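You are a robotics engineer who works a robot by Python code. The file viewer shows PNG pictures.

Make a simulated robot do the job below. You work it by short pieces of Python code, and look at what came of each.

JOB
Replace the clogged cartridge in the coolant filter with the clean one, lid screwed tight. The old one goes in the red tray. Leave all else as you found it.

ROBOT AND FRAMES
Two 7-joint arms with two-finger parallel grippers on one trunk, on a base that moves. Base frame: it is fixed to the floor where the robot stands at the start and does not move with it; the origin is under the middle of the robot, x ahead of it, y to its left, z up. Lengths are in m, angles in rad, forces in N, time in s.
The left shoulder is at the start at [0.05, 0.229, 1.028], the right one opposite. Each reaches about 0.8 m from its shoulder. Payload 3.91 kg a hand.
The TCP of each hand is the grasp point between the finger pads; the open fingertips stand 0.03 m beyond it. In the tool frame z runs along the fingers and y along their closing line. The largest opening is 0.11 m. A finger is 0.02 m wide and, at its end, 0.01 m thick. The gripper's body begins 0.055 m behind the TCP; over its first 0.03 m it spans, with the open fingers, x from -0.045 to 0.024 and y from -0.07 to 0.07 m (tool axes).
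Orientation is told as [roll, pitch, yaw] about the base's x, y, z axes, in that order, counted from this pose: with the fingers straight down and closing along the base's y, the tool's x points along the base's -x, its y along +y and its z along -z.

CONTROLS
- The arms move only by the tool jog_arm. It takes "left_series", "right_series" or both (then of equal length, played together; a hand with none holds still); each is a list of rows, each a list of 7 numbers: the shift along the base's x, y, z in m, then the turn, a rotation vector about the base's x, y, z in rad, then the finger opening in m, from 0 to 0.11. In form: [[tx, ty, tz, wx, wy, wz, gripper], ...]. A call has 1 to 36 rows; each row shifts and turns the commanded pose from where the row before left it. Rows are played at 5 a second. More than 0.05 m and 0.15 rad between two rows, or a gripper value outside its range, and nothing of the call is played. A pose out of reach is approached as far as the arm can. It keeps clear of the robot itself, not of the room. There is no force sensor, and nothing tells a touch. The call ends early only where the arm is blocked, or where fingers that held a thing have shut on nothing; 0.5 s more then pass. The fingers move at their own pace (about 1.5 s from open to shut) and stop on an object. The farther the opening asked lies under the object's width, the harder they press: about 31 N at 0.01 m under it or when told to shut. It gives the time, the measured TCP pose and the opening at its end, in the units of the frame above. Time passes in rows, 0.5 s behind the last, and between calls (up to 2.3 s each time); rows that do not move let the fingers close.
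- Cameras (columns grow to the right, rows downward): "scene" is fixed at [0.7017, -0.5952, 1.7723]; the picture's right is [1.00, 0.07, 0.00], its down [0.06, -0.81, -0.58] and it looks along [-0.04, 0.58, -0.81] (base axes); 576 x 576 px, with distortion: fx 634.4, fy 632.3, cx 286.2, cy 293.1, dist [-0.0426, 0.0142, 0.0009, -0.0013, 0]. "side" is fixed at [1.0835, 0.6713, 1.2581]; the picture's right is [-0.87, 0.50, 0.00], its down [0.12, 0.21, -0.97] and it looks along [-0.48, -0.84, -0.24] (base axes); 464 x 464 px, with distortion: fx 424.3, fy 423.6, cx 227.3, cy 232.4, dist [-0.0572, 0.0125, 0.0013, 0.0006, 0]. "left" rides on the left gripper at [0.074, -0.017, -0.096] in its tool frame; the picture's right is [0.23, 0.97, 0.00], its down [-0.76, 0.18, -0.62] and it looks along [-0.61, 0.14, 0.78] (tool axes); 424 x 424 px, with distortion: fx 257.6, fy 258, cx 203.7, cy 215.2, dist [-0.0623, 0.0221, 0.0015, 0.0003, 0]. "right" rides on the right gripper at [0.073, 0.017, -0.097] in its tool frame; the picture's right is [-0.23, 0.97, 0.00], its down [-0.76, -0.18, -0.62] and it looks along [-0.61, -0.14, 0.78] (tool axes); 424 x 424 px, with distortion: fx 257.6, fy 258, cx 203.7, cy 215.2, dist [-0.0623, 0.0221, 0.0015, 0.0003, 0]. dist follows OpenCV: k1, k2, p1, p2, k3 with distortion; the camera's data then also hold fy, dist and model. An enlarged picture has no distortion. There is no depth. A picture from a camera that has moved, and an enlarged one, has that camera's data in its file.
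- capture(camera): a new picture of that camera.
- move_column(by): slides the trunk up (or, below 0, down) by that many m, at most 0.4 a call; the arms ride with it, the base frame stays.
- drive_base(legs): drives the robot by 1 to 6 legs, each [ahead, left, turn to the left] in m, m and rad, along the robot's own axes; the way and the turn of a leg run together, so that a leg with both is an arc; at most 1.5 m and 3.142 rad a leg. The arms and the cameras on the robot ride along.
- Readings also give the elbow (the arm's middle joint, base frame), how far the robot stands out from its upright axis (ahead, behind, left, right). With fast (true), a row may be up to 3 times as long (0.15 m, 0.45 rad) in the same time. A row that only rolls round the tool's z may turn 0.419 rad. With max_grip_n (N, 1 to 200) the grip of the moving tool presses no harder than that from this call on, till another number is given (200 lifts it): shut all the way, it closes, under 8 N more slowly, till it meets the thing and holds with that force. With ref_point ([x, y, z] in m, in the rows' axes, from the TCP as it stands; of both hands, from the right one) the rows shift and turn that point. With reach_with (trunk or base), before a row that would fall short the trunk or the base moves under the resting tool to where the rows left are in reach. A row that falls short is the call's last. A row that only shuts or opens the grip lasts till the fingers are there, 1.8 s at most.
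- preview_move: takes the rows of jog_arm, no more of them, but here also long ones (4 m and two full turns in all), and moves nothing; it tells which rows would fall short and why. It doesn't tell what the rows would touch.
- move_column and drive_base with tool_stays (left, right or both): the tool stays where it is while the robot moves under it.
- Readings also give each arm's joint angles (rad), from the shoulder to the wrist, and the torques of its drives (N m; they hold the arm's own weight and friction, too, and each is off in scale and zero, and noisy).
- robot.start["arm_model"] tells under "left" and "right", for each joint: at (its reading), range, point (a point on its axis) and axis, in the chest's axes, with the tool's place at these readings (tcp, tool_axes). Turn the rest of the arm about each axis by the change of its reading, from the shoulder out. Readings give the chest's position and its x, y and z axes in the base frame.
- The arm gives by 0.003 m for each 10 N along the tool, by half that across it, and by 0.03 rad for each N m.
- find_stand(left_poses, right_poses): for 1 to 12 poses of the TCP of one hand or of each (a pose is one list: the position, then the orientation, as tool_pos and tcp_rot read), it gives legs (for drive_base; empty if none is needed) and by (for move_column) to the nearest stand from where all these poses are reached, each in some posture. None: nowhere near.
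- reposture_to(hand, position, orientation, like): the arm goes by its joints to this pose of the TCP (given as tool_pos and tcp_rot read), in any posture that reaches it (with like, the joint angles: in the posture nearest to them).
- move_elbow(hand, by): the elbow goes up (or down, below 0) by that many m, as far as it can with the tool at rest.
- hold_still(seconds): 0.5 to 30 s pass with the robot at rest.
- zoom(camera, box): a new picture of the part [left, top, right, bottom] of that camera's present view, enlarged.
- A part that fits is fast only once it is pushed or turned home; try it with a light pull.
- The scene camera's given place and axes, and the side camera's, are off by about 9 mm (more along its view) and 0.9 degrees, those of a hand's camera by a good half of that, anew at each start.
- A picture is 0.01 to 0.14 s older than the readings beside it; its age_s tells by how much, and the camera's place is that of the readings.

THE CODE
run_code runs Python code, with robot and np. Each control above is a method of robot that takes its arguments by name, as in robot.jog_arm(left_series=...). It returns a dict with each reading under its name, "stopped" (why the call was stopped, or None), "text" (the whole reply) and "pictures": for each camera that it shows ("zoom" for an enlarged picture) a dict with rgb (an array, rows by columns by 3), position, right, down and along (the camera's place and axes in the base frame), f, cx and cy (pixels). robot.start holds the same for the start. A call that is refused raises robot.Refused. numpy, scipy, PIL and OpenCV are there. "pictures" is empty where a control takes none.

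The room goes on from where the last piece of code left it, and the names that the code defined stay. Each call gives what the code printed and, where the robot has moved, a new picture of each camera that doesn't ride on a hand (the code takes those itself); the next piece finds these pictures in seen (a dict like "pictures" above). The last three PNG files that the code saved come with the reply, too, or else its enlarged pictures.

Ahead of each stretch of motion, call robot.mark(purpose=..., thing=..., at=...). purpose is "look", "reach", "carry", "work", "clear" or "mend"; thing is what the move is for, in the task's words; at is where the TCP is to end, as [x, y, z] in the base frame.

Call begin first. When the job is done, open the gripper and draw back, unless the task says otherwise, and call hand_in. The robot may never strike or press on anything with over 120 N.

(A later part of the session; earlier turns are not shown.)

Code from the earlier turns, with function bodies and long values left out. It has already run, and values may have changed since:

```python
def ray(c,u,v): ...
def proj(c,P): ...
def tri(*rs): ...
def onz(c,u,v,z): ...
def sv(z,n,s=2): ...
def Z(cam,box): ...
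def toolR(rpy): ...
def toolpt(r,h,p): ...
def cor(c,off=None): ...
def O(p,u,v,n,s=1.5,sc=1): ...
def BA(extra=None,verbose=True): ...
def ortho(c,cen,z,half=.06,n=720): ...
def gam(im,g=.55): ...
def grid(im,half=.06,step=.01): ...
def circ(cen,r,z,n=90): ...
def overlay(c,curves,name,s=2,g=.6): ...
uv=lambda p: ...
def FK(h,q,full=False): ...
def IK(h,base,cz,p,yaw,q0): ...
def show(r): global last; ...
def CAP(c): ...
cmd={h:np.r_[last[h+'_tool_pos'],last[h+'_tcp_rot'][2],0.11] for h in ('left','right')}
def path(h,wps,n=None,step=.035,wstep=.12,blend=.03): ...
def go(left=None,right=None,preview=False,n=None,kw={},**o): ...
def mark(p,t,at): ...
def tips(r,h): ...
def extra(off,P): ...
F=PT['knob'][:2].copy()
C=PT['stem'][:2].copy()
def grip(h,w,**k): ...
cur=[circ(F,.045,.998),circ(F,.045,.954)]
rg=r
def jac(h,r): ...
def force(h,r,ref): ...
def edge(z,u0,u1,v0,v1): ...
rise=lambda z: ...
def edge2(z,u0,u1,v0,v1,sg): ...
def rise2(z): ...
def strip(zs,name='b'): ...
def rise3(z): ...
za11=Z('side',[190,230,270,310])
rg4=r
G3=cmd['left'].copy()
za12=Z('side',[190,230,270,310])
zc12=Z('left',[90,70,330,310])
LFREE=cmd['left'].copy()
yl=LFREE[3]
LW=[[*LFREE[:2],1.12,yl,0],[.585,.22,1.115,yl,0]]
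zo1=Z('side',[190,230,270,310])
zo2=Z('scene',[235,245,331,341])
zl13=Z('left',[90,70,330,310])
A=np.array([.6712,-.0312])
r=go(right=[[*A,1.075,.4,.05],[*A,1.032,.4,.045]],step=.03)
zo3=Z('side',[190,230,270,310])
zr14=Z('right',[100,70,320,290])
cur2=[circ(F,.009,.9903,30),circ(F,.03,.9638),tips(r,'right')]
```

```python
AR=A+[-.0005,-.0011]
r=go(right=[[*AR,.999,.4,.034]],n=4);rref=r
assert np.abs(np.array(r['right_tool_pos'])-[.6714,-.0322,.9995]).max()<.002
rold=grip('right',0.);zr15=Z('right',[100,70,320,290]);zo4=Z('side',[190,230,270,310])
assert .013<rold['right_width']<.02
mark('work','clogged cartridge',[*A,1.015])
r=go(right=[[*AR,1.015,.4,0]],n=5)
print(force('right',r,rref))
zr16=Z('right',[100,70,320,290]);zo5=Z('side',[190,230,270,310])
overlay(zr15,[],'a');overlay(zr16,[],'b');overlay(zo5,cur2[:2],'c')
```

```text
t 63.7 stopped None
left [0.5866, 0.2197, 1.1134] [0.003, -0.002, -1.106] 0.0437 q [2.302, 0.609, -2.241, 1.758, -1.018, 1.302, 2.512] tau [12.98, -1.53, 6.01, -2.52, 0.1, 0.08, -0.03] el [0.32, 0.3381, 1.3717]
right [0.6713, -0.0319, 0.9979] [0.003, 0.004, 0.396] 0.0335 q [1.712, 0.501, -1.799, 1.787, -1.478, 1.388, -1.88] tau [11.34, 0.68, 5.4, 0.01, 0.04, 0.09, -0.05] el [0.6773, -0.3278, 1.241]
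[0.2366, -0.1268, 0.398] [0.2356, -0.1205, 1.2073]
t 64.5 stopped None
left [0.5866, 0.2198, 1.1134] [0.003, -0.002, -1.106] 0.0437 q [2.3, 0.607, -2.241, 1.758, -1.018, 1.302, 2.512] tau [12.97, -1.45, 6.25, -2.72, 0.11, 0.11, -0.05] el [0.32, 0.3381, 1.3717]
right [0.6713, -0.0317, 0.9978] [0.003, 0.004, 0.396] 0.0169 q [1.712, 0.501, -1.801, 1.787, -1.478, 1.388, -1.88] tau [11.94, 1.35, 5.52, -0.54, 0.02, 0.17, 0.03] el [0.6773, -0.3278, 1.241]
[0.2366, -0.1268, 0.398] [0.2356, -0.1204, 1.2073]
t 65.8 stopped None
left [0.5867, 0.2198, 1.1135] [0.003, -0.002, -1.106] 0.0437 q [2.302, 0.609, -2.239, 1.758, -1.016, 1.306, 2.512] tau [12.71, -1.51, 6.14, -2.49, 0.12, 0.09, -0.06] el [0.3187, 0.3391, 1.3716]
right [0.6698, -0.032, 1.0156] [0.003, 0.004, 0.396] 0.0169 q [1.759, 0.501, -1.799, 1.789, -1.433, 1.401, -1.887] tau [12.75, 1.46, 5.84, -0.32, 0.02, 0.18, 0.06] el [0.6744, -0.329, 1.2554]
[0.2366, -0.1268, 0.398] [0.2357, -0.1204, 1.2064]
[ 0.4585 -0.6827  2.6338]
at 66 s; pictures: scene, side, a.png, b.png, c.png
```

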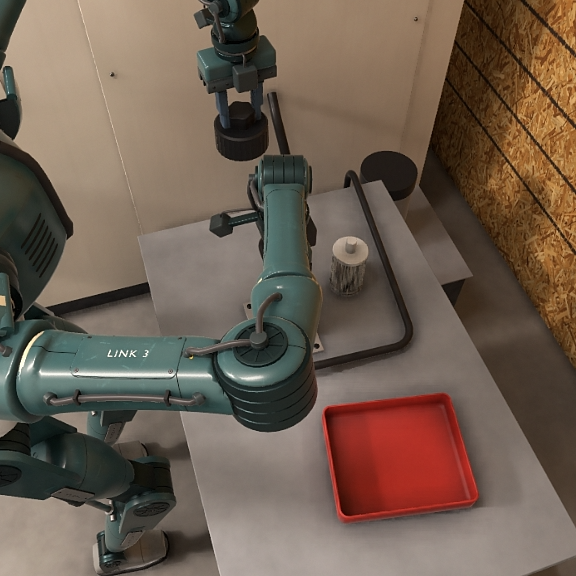

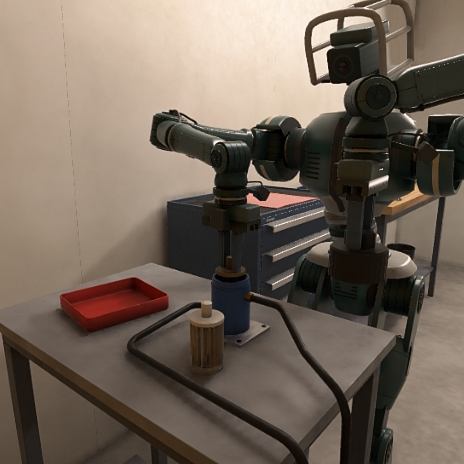

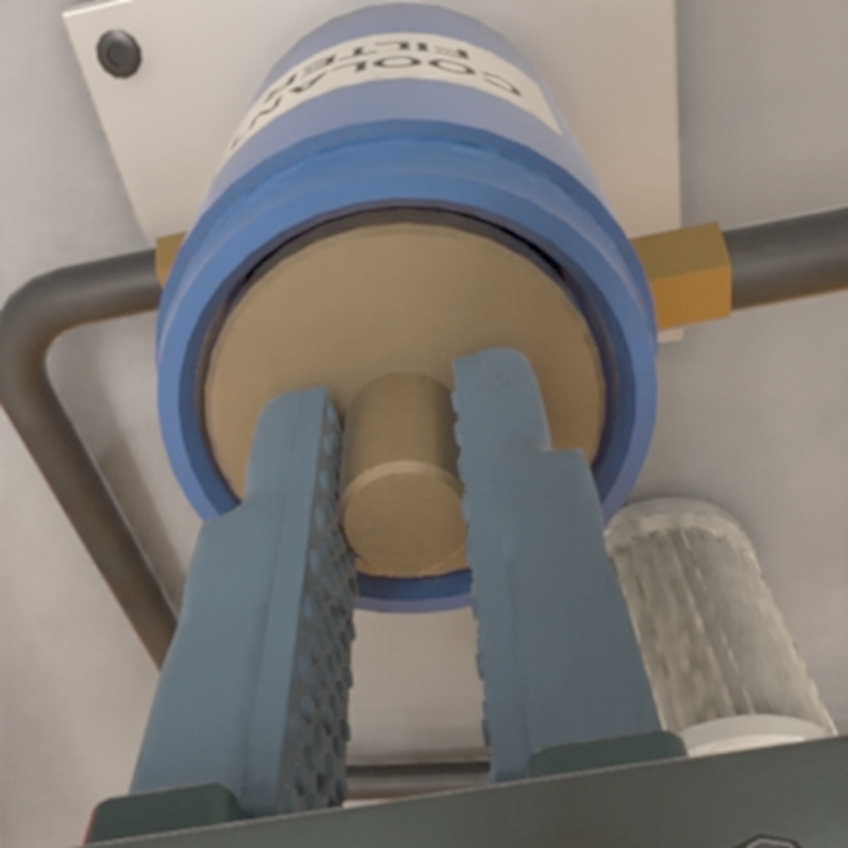

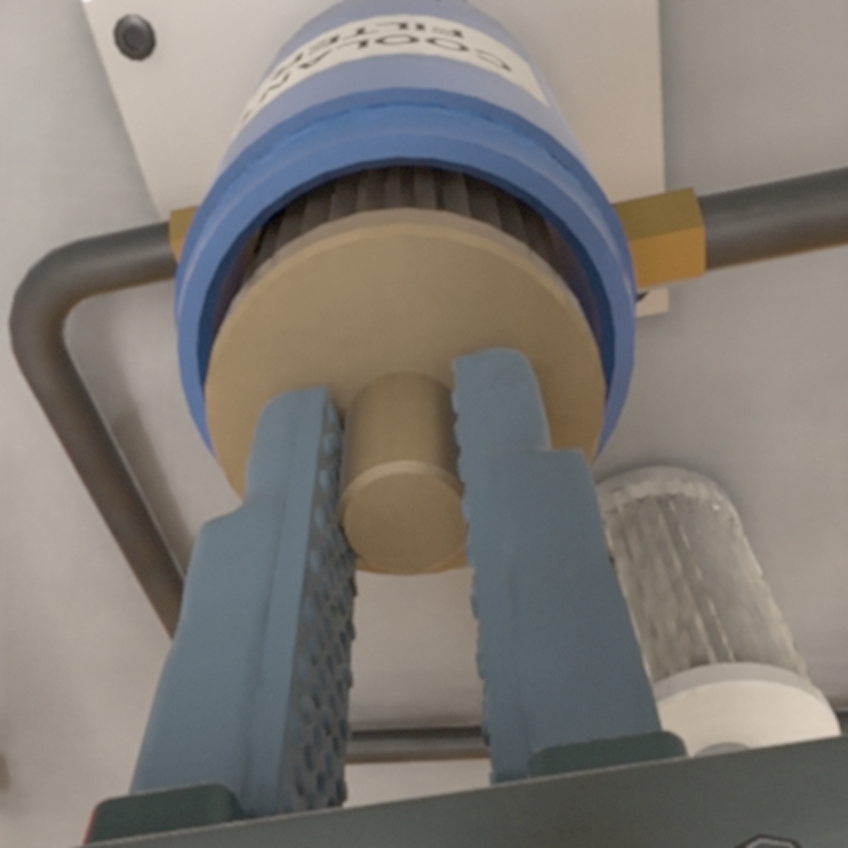

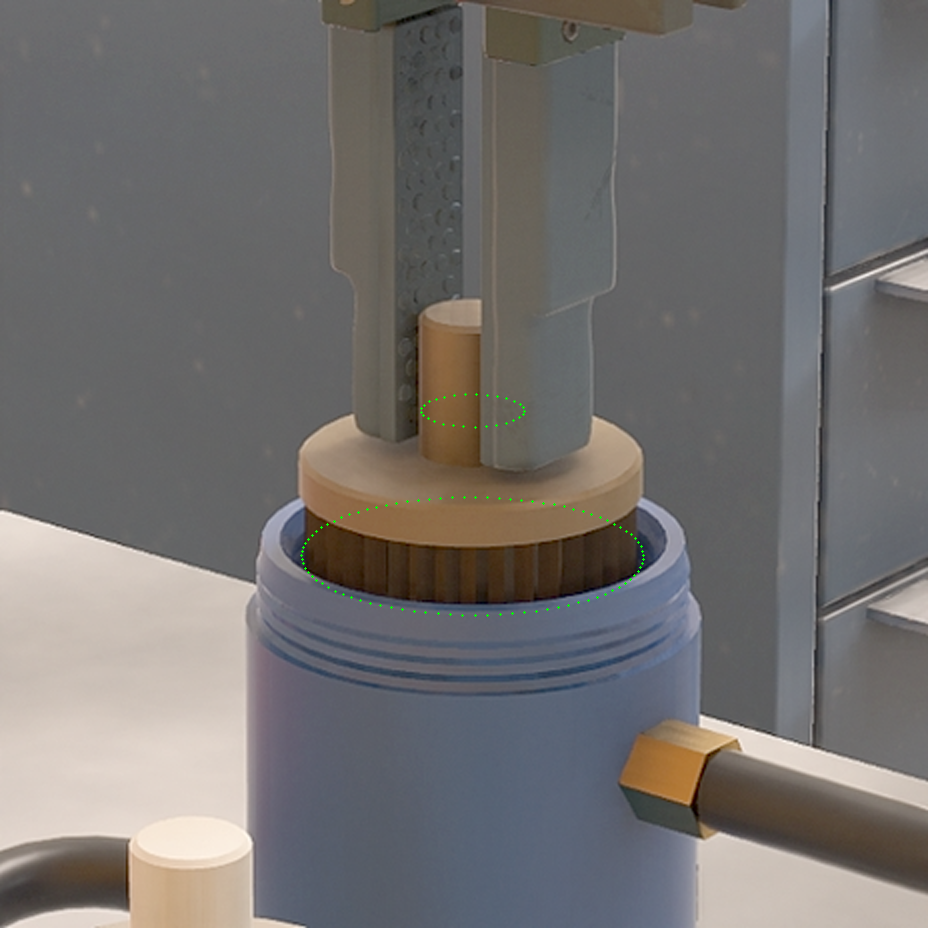

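```python
TP=np.array([.845,-.252])
mark('carry','clogged cartridge',[*TP,.981])
RW=[[*AR,1.135,.4,0],[*(AR+.45*(TP-AR)),1.125,.4,0],[*TP,1.06,.4,0],[*TP,.989,.4,0]]
r=go(right=RW,step=.024,blend=.022);rT=r
print(force('right',r,rref))
zt3=Z('side',[60,235,170,345]);zt4=Z('scene',[330,380,470,520]);zo6=Z('scene',[235,245,331,341])
P=np.array(r['right_tool_pos'])
cu=[circ(P,.03,P[2]-.131),circ(P,.03,P[2]-.034)]
overlay(zt3,cu,'a');overlay(zt4,cu,'b');overlay(zo6,[],'c')
```

```text
t 70.7 stopped None
left [0.5867, 0.2197, 1.1134] [0.003, -0.002, -1.106] 0.0437 q [2.304, 0.607, -2.239, 1.758, -1.016, 1.306, 2.512] tau [12.91, -1.84, 6.12, -2.8, 0.14, 0.07, -0.01] el [0.3187, 0.3391, 1.3716]
right [0.8447, -0.2504, 0.9909] [0.003, -0.003, 0.396] 0.0169 q [1.693, 0.974, -1.831, 1.473, -1.487, 1.417, -2.66] tau [12.8, 0.65, 5.89, 0.12, 0.05, 0.18, -0.03] el [0.639, -0.4667, 1.224]
[0.2366, -0.1268, 0.398] [0.2353, -0.12, 1.2053]
[-0.4361 -0.2947  2.5893]
at 71 s; pictures: scene, side, a.png, b.png, c.png
```

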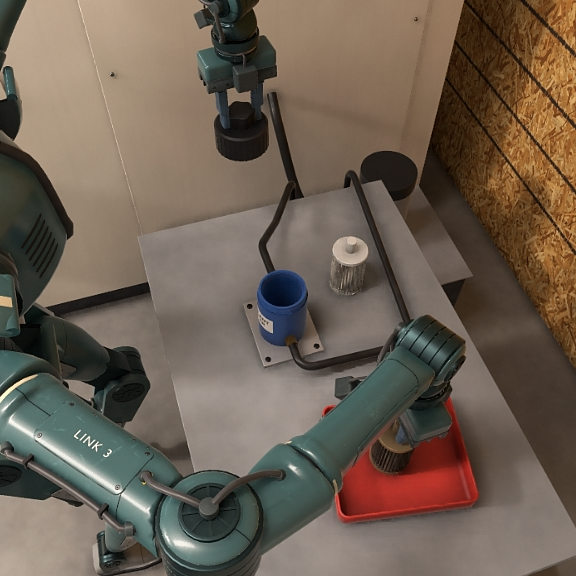

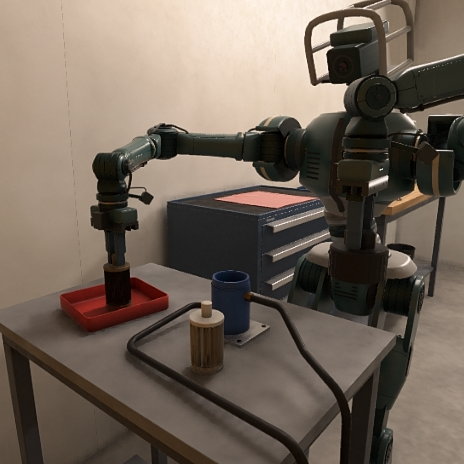

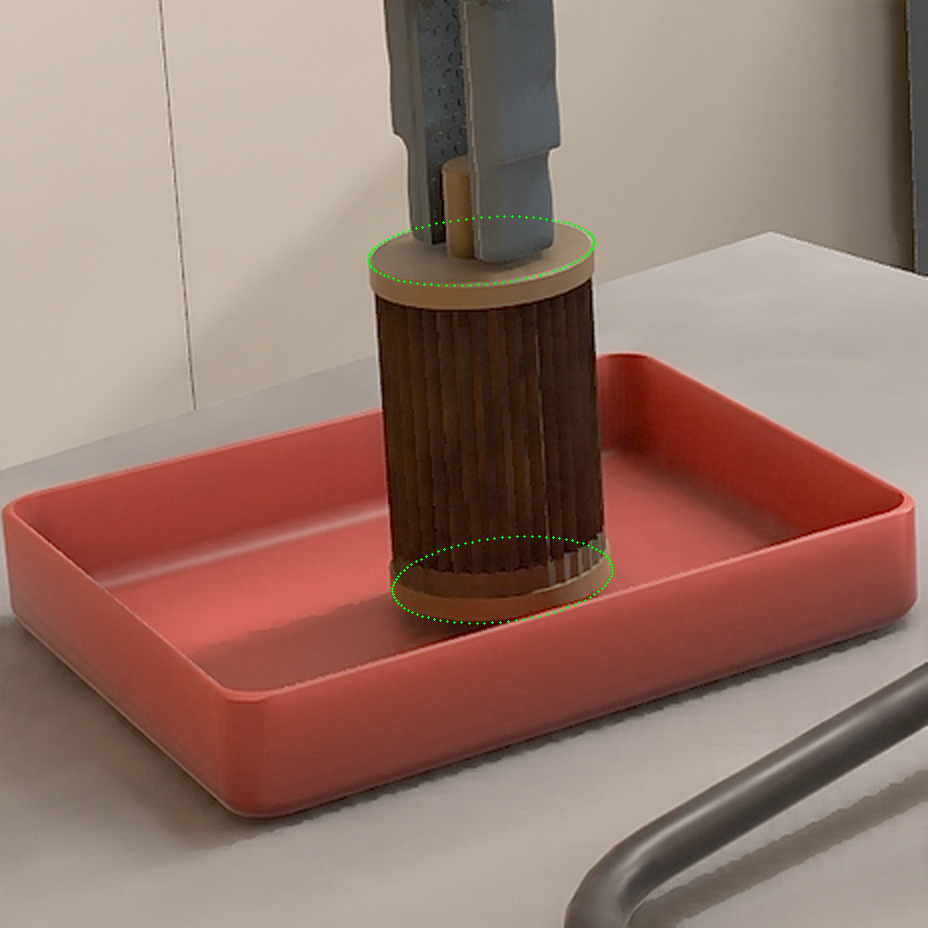

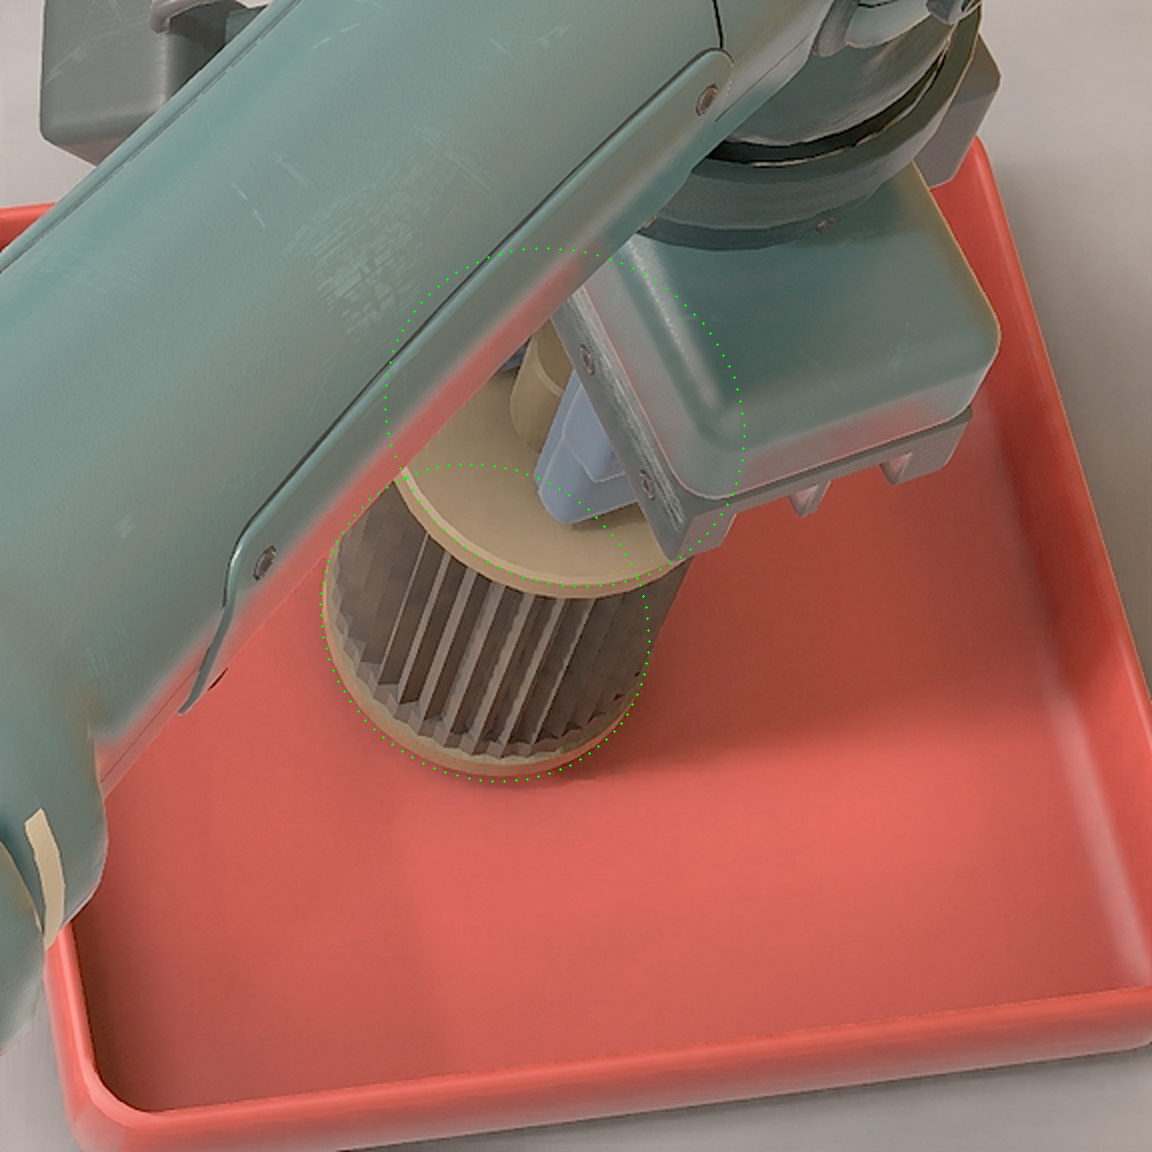

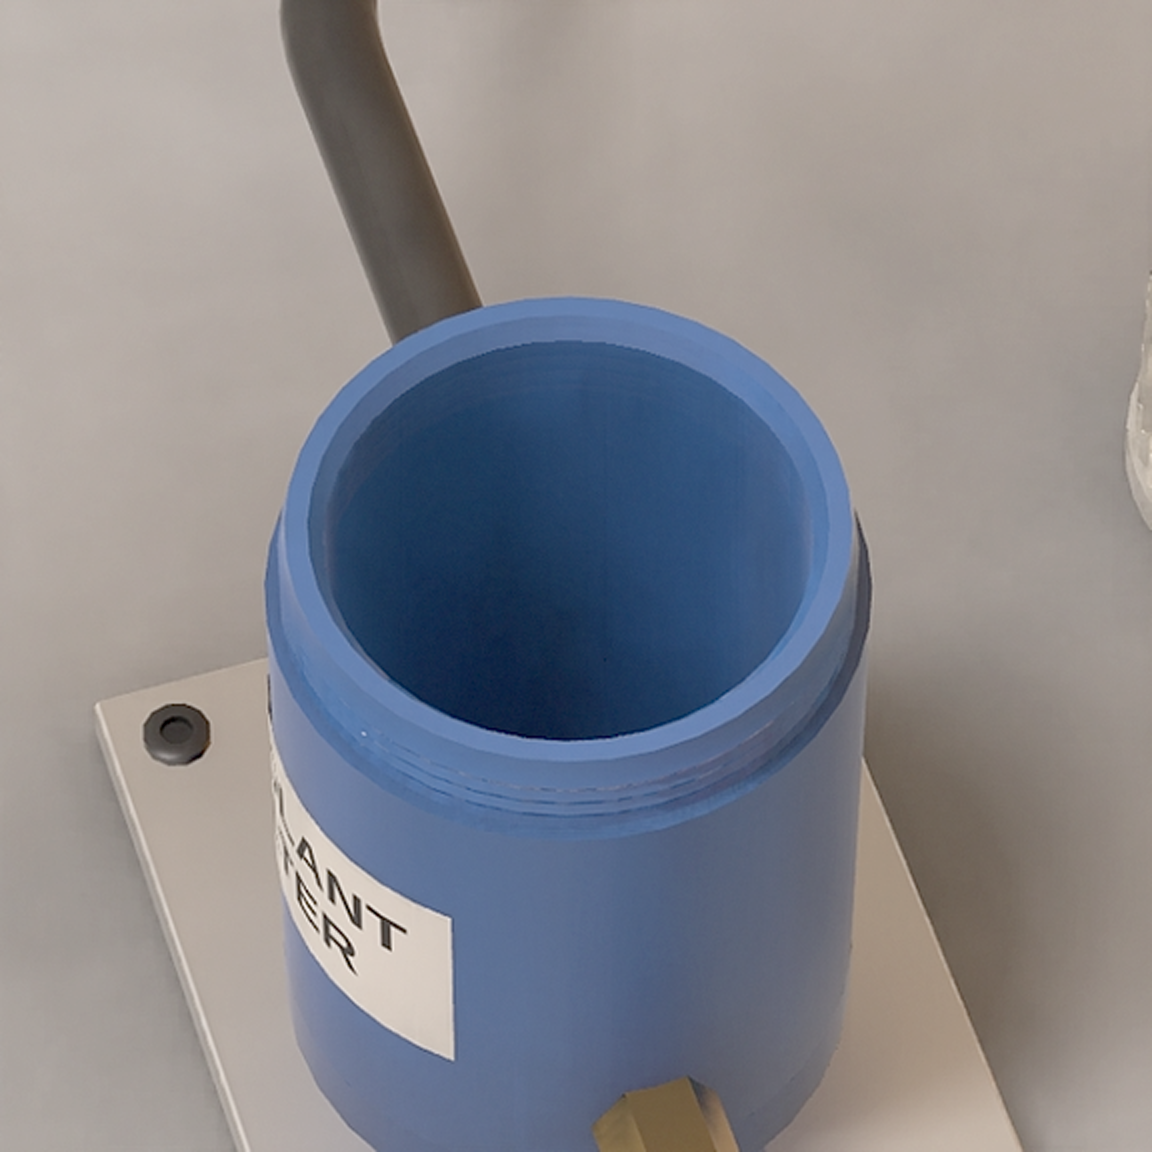

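```python
r=go(right=[[*TP,.9785,.4,0]],n=4)
print(force('right',r,rT))
zt5=Z('side',[60,235,170,345])
P=np.array(r['right_tool_pos'])
overlay(zt5,[circ(P,.03,P[2]-.034)],'a')
```

```text
t 71.7 stopped None
left [0.5861, 0.2198, 1.1137] [0.003, -0.002, -1.106] 0.0437 q [2.304, 0.607, -2.239, 1.758, -1.016, 1.306, 2.512] tau [12.59, -1.57, 6.22, -2.6, 0.05, -0.01, -0.01] el [0.3187, 0.3391, 1.3716]
right [0.8446, -0.2519, 0.9837] [0.001, -0.001, 0.396] 0.0169 q [1.677, 0.97, -1.833, 1.464, -1.492, 1.403, -2.663] tau [8.95, -0.01, 4.14, -0.32, 0.05, -0.06, -0.02] el [0.6402, -0.4671, 1.2187]
[0.2366, -0.1268, 0.398] [0.2356, -0.1209, 1.2058]
[ 1.1638  0.9559 -7.6945]
at 72 s; pictures: scene, side, a.png
```

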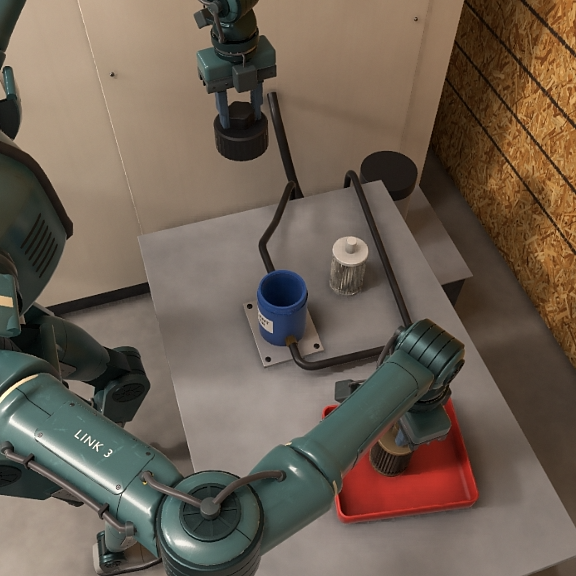

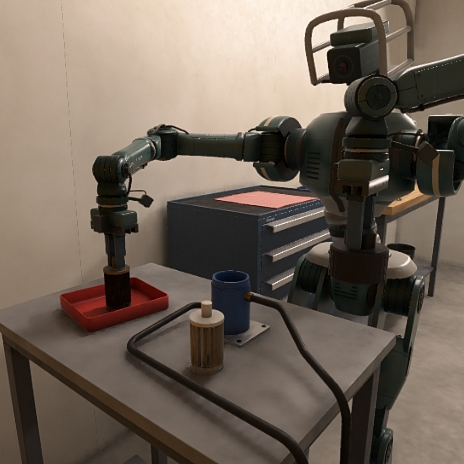

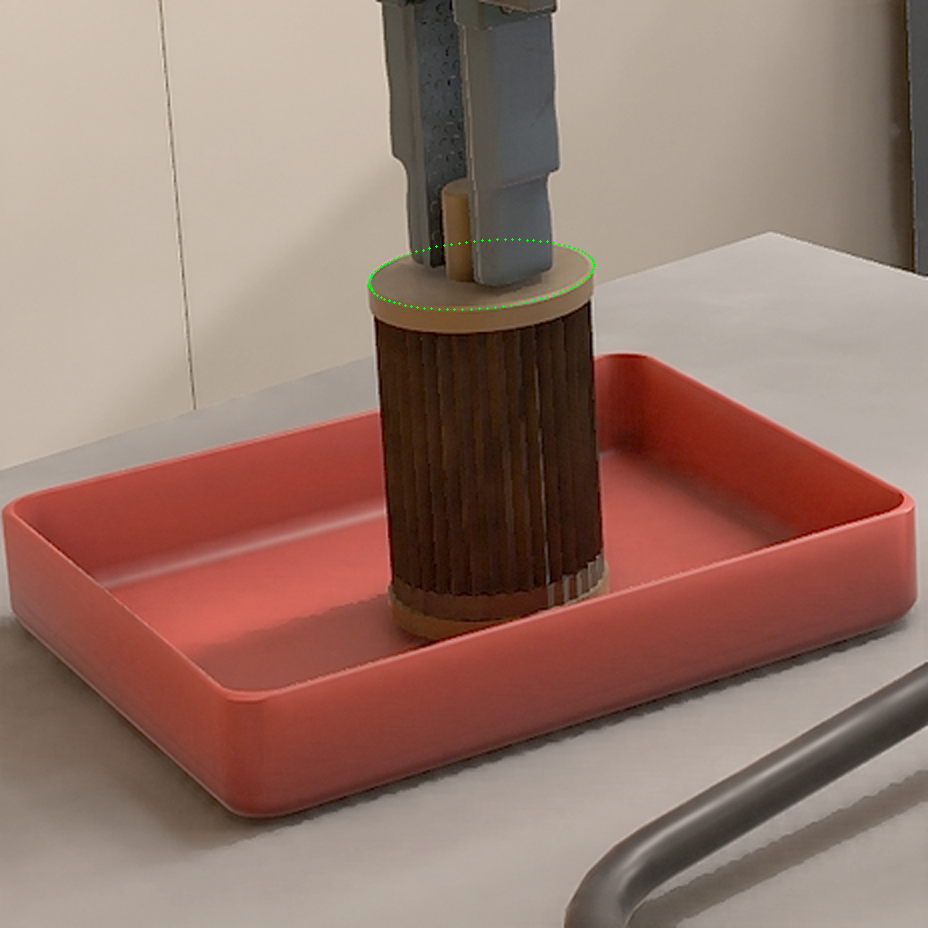

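```python
mark('clear','clogged cartridge',[*TP,1.04])
r=robot.jog_arm(right_series=[[0,0,.0015,0,0,0,.02],[0,0,0,0,0,0,.042]]);cmd['right'][2]+=.0015;cmd['right'][4]=.042;show(r)
assert r['right_width']>.035
CR=C+[0,-.001]
mark('reach','clean cartridge',[*C,.979])
r=go(right=[[*TP,1.05,.4,.042],[*CR,1.055,.4,.042],[*CR,1.012,.4,.042]],step=.032,blend=.03)
zc20=Z('side',[165,270,255,380]);zr20=Z('right',[100,70,320,290])
cur3=[circ(C,.009,.9706,30),circ(C,.03,.9439),tips(r,'right')]
overlay(zc20,cur3,'a');overlay(zr20,cur3,'b')
```

```text
t 72.4 stopped None
left [0.5864, 0.2198, 1.1134] [0.003, -0.002, -1.106] 0.0437 q [2.304, 0.609, -2.239, 1.758, -1.016, 1.306, 2.512] tau [13.27, -1.55, 6.15, -2.56, 0.1, 0.03, -0.03] el [0.3187, 0.3391, 1.3716]
right [0.8461, -0.252, 0.98] [0.0, 0.0, 0.396] 0.0422 q [1.676, 0.969, -1.834, 1.463, -1.492, 1.401, -2.663] tau [10.69, 1.25, 5.21, 0.25, 0.11, 0.13, 0.02] el [0.6402, -0.4671, 1.2187]
[0.2366, -0.1268, 0.398] [0.236, -0.1209, 1.2056]
t 76.0 stopped None
left [0.5866, 0.2198, 1.1134] [0.003, -0.002, -1.106] 0.0437 q [2.302, 0.607, -2.239, 1.758, -1.016, 1.306, 2.512] tau [12.89, -1.17, 6.15, -2.65, 0.12, 0.09, -0.06] el [0.3187, 0.3391, 1.3716]
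right [0.7779, 0.07, 1.0124] [0.0, 0.0, 0.396] 0.0422 q [1.655, 0.099, -1.758, 0.948, -1.398, 1.475, -2.311] tau [15.38, 2.22, 4.23, -0.34, -0.06, 0.05, 0.04] el [0.6605, -0.2061, 1.2262]
[0.2366, -0.1268, 0.398] [0.2358, -0.1219, 1.205]
at 76 s; pictures: scene, side, a.png, b.png
```

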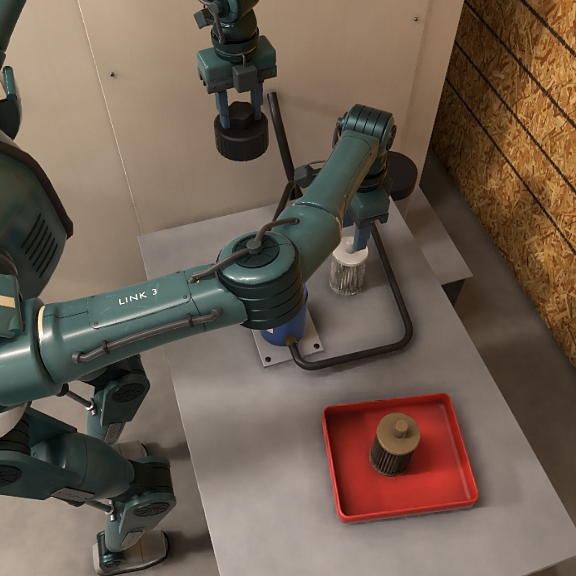

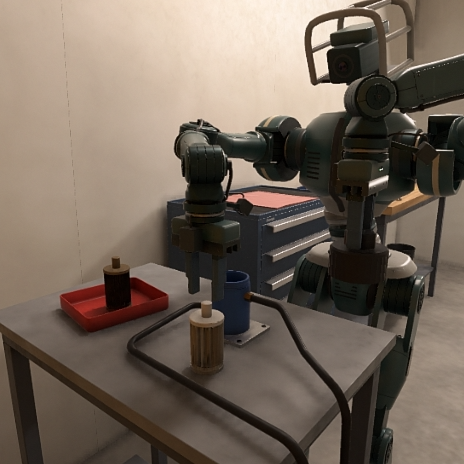

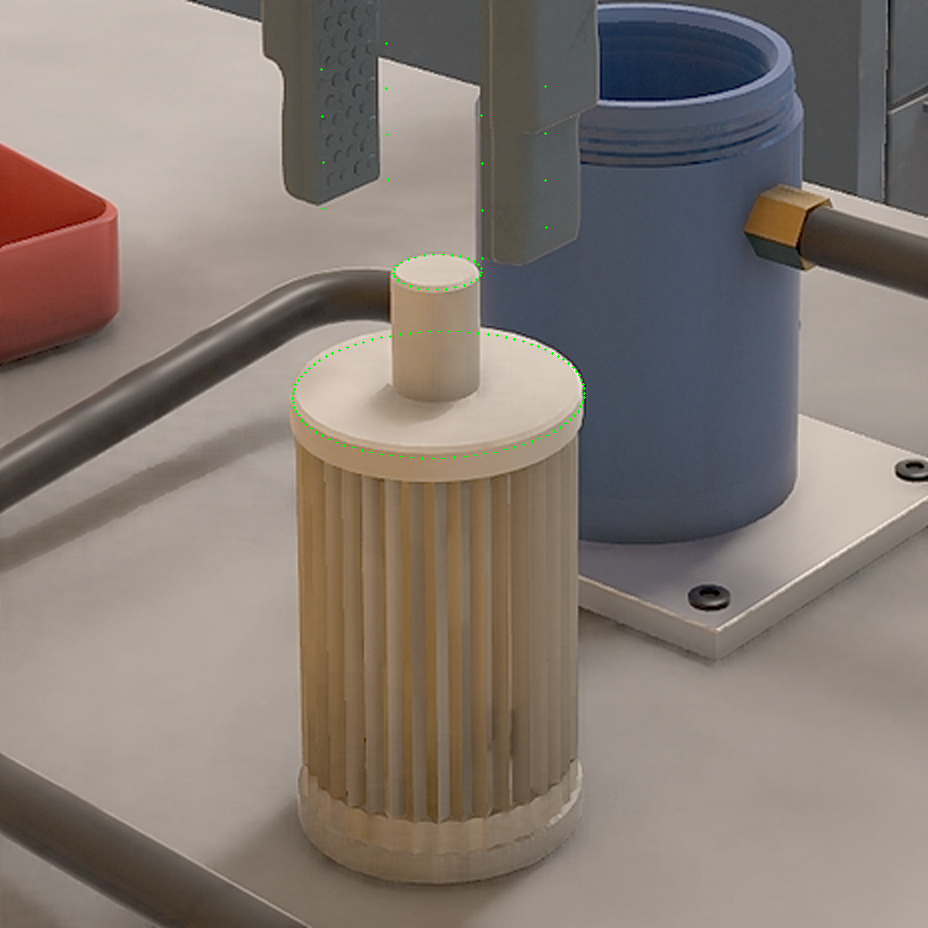

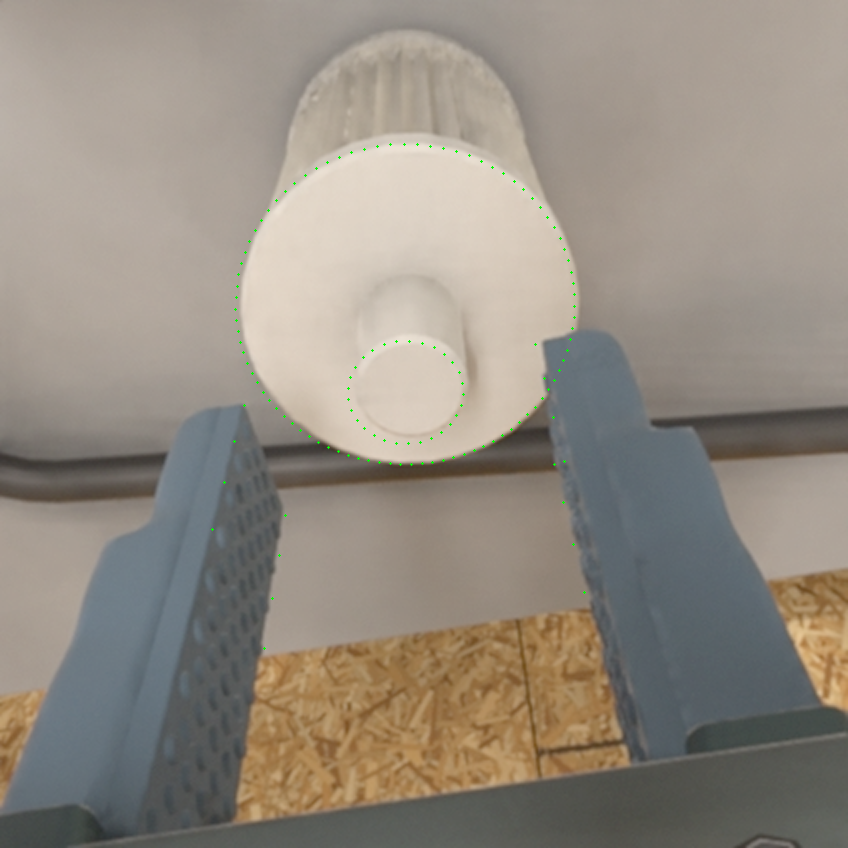

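```python
CR=CR+[-.001,.0001]
r=go(right=[[*CR,.9785,.4,.032]],n=4)
assert np.abs(np.array(r['right_tool_pos'])-[.7769,.0701,.9785]).max()<.0022
r=grip('right',0.);zr21=Z('right',[100,70,320,290])
assert .0155<r['right_width']<.0185
mark('carry','clean cartridge',[*A,.998])
r=go(right=[[*CR,1.125,.4,0],[*AR,1.13,.4,0],[*AR,1.108,.4,0]],step=.026,blend=.03);r22=r
zr22=Z('right',[100,70,320,290]);zo22=Z('side',[180,195,290,305])
P=np.array(r['right_tool_pos'])
cu=[circ(F,.03,P[2]-.131),circ(F,.03,P[2]-.034),circ(F,.0365,.9675)]
overlay(zr21,[],'a');overlay(zr22,cu,'b');overlay(zo22,cu,'c')
```

```text
t 77.1 stopped None
left [0.5866, 0.2198, 1.1134] [0.003, -0.002, -1.106] 0.0437 q [2.302, 0.609, -2.239, 1.758, -1.016, 1.306, 2.512] tau [12.84, -1.78, 6.21, -2.4, 0.09, 0.08, -0.03] el [0.3187, 0.3391, 1.3716]
right [0.7782, 0.0704, 0.9781] [0.0, 0.0, 0.396] 0.0338 q [1.6, 0.096, -1.778, 0.944, -1.426, 1.424, -2.307] tau [15.16, 1.29, 4.42, -0.55, -0.02, 0.02, 0.02] el [0.6589, -0.2057, 1.2116]
[0.2366, -0.1268, 0.398] [0.2358, -0.1219, 1.205]
t 77.9 stopped None
left [0.5866, 0.2197, 1.1134] [0.003, -0.002, -1.106] 0.0437 q [2.302, 0.607, -2.239, 1.758, -1.016, 1.306, 2.512] tau [13.13, -1.8, 6.33, -2.67, 0.1, 0.07, -0.04] el [0.3187, 0.3391, 1.3716]
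right [0.7773, 0.0704, 0.9802] [0.0, 0.0, 0.396] 0.0167 q [1.6, 0.093, -1.778, 0.939, -1.426, 1.424, -2.309] tau [15.12, 1.82, 4.48, -0.4, 0.07, 0.11, 0.01] el [0.6589, -0.2041, 1.2112]
[0.2366, -0.1268, 0.398] [0.2357, -0.122, 1.205]
t 81.1 stopped None
left [0.5867, 0.2199, 1.1134] [0.003, -0.002, -1.106] 0.0437 q [2.304, 0.609, -2.239, 1.758, -1.016, 1.306, 2.512] tau [13.08, -2.23, 6.26, -2.64, 0.1, 0.09, -0.06] el [0.3187, 0.3391, 1.3716]
right [0.6713, -0.0328, 1.1101] [-0.002, 0.002, 0.396] 0.0167 q [1.881, 0.504, -1.66, 1.745, -1.292, 1.587, -1.911] tau [12.04, 1.69, 5.86, -0.85, 0.0, 0.06, 0.03] el [0.6676, -0.3326, 1.2877]
[0.2366, -0.1268, 0.398] [0.2358, -0.1219, 1.2047]
at 81 s; pictures: scene, side, a.png, b.png, c.png
```

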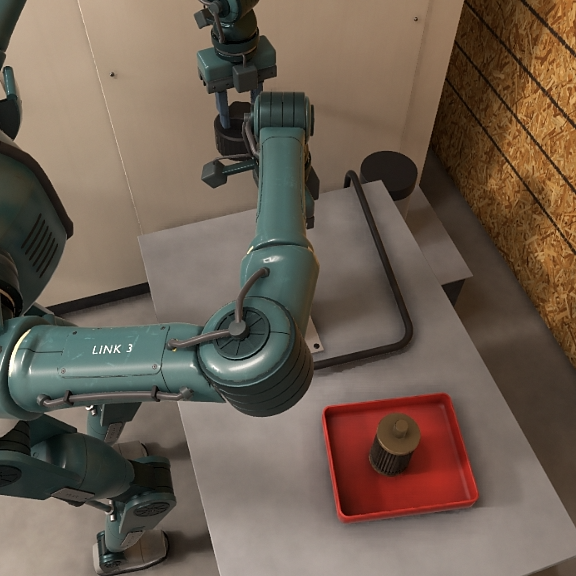

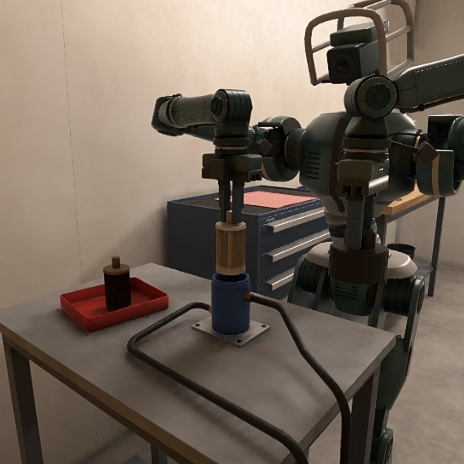

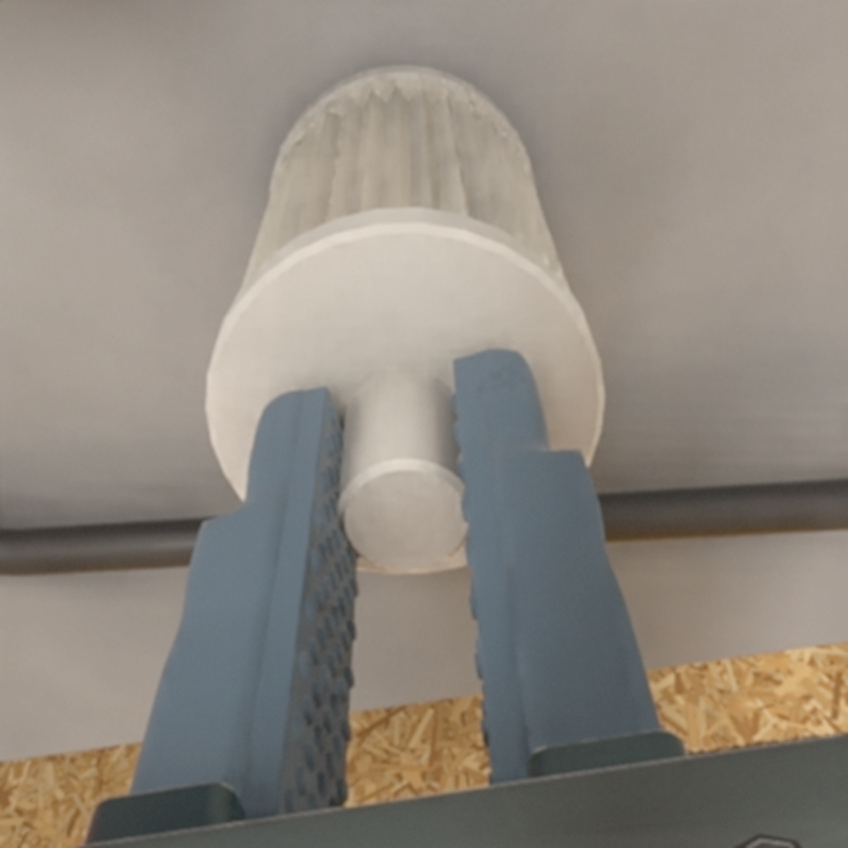

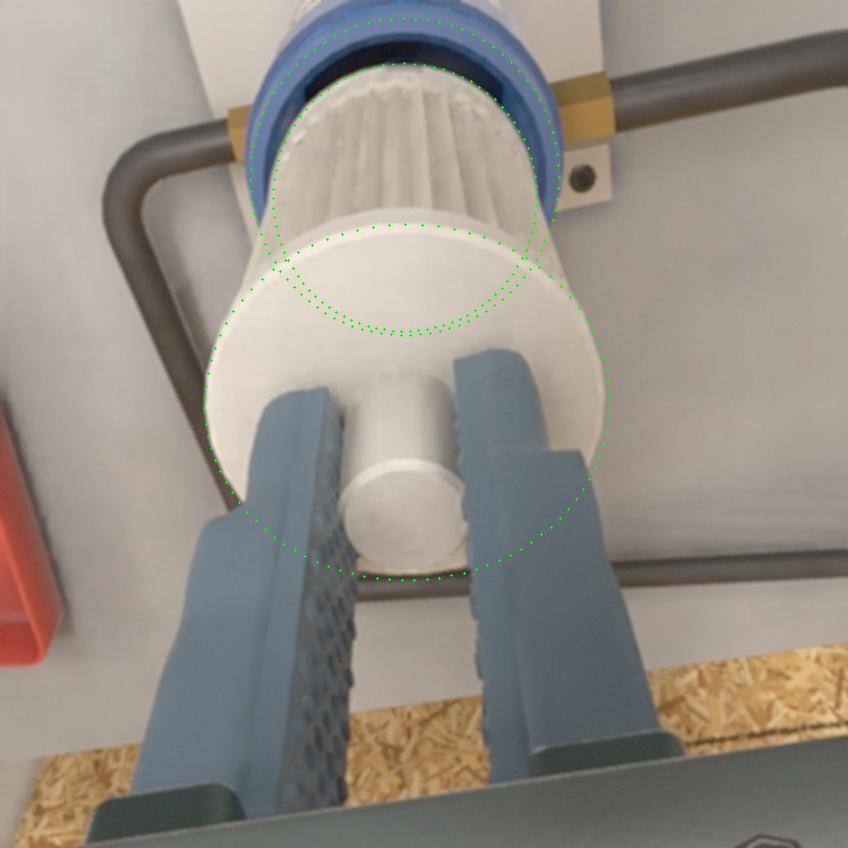

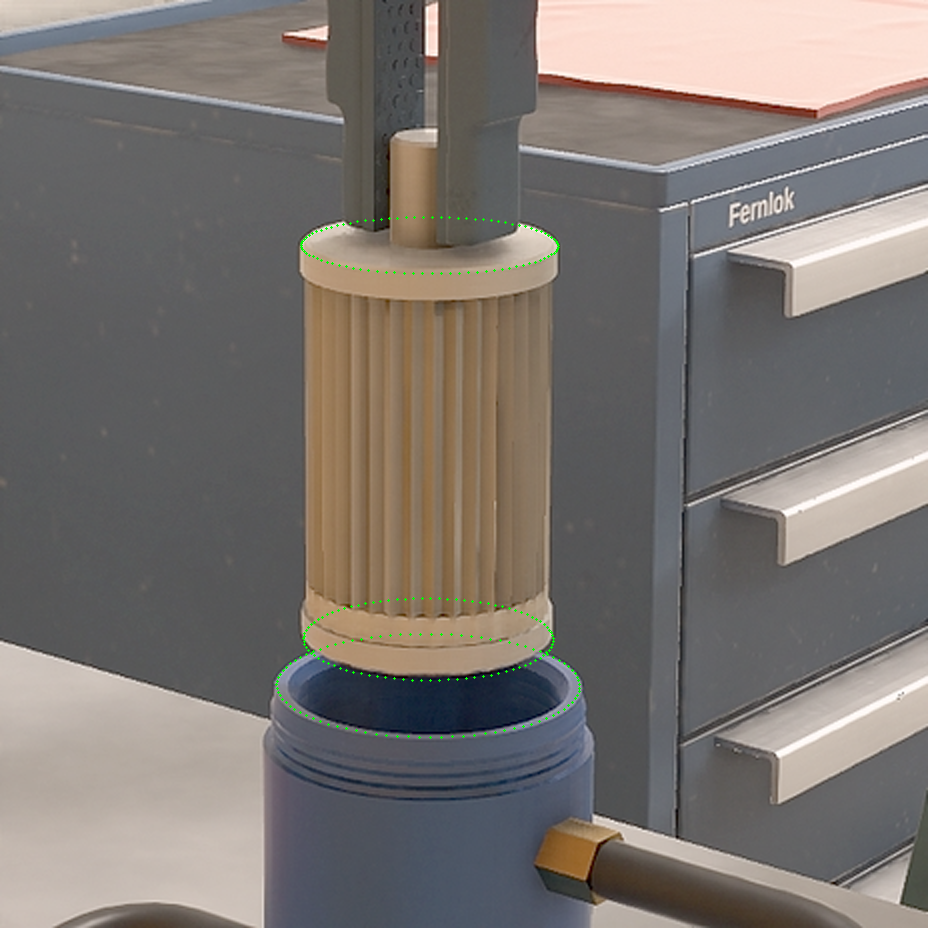

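```python
AI=AR+[-.0002,.0003]
r=go(right=[[*AI,1.0,.4,0]],step=.013);r23=r
print(force('right',r,rref))
zo23=Z('side',[190,230,270,310]);zr23=Z('right',[100,70,320,290])
overlay(zr23,[],'b');overlay(zo23,cur2[:2],'c')
```

```text
t 83.8 stopped None
left [0.5866, 0.2198, 1.1134] [0.003, -0.002, -1.106] 0.0437 q [2.304, 0.609, -2.239, 1.758, -1.016, 1.306, 2.512] tau [12.92, -1.52, 6.15, -2.43, 0.09, 0.1, -0.01] el [0.3187, 0.3391, 1.3716]
right [0.6723, -0.0314, 1.0014] [0.003, 0.001, 0.398] 0.0167 q [1.712, 0.508, -1.789, 1.796, -1.482, 1.395, -1.876] tau [12.28, 1.38, 5.31, -0.62, 0.1, 0.43, 0.02] el [0.6778, -0.3309, 1.2405]
[0.2366, -0.1268, 0.398] [0.2358, -0.1219, 1.2047]
[ 0.4149 -1.8907  1.8136]
at 84 s; pictures: scene, side, b.png, c.png
```

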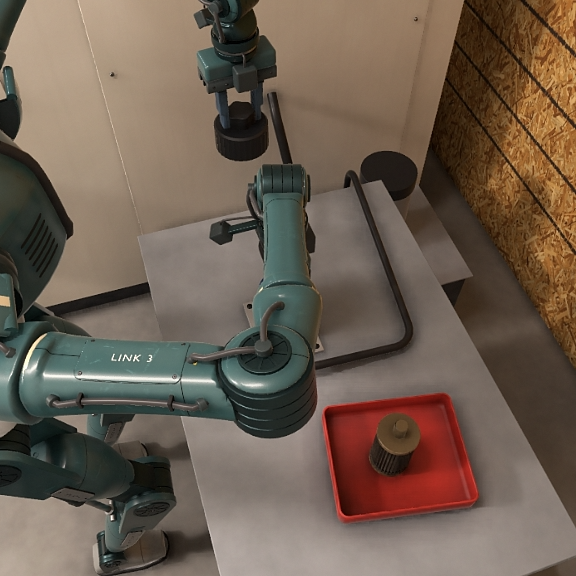

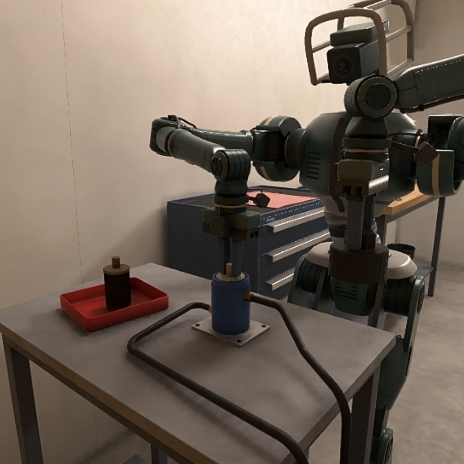

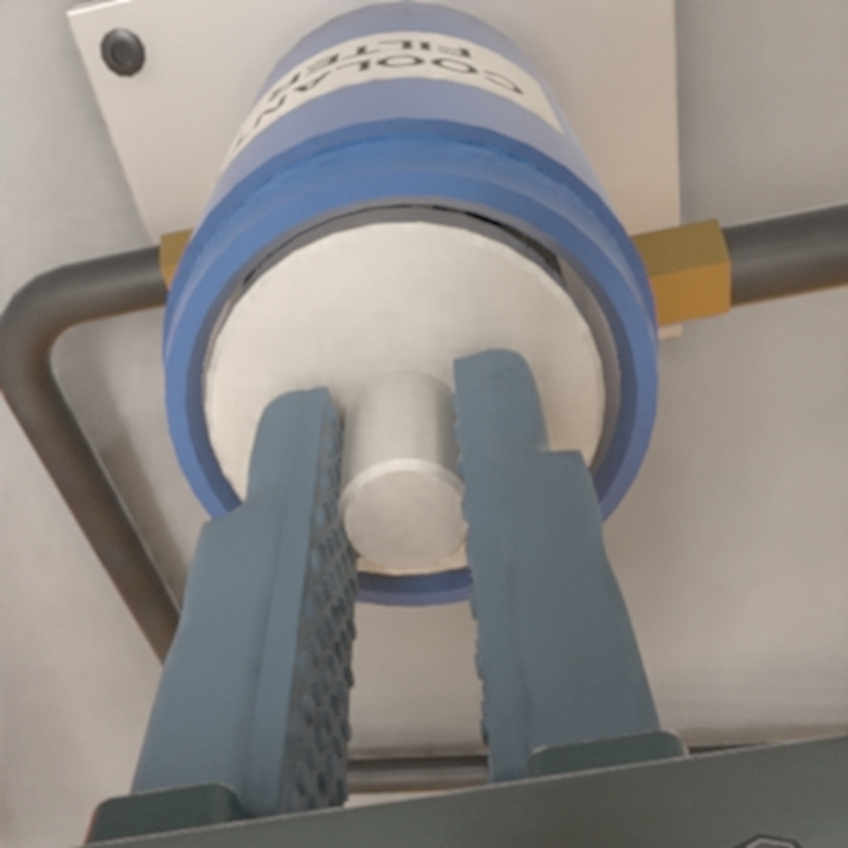

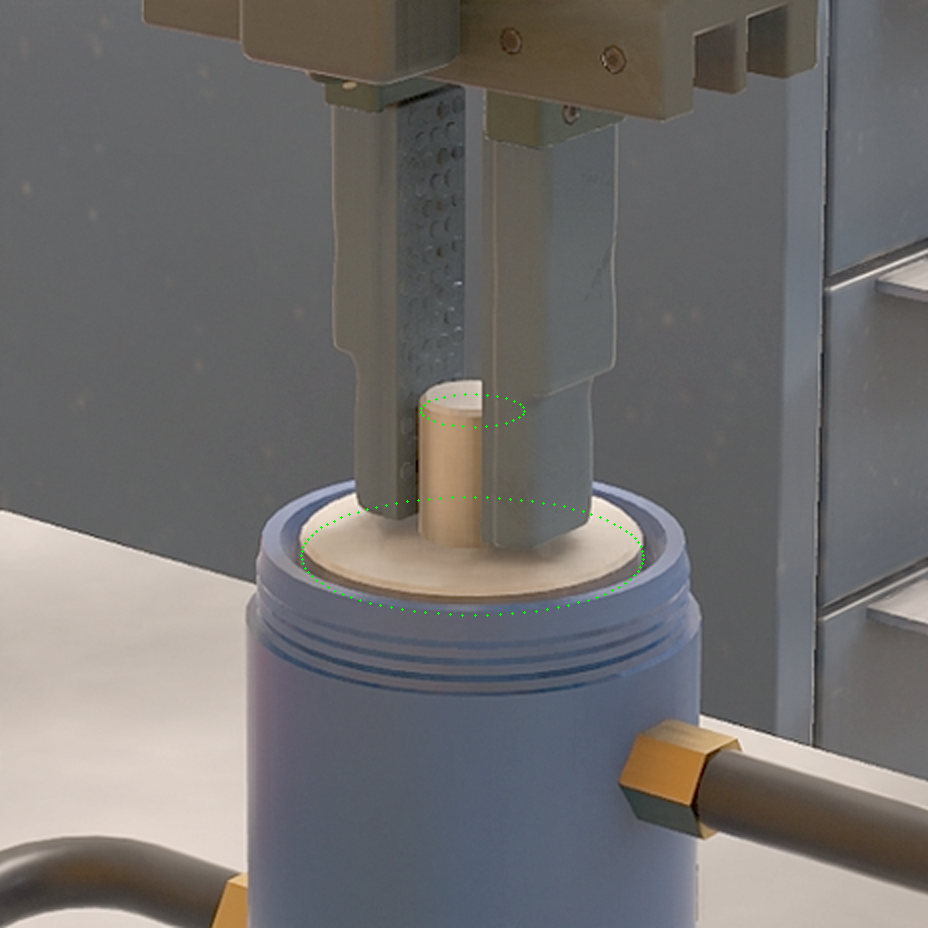

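```python
mark('work','clean cartridge',[*A,.998])
r=go(right=[[*(AI+[0,.0004]),.9925,.4,0]],n=4);r24=r
print(force('right',r,rref))
zo24=Z('side',[190,230,270,310]);zr24=Z('right',[100,70,320,290])
def stemz(z):
    a=(224,236,170,208,1);return round((edge2(zo3,*a)-edge2(z,*a))/2.78,2)
print([stemz(z) for z in (zo1,zo4,zo23,zo24)])
overlay(zr24,[],'b');overlay(zo24,cur2[:2],'c')
```

```text
t 84.8 stopped None
left [0.5857, 0.2195, 1.1141] [0.003, -0.002, -1.106] 0.0437 q [2.302, 0.609, -2.241, 1.759, -1.018, 1.304, 2.512] tau [12.99, -1.32, 6.01, -2.57, 0.07, 0.06, -0.02] el [0.3187, 0.3391, 1.3716]
right [0.6702, -0.0332, 0.9991] [0.0, 0.001, 0.397] 0.0167 q [1.707, 0.501, -1.791, 1.787, -1.485, 1.396, -1.878] tau [7.35, 0.42, 2.37, -0.34, -0.2, -0.33, -0.01] el [0.6788, -0.3297, 1.2349]
[0.2366, -0.1268, 0.398] [0.2353, -0.1216, 1.2057]
[  1.3146   2.2486 -11.3764]
[np.float64(0.01), np.float64(0.11), np.float64(2.02), np.float64(0.2)]
at 85 s; pictures: scene, side, b.png, c.png
```

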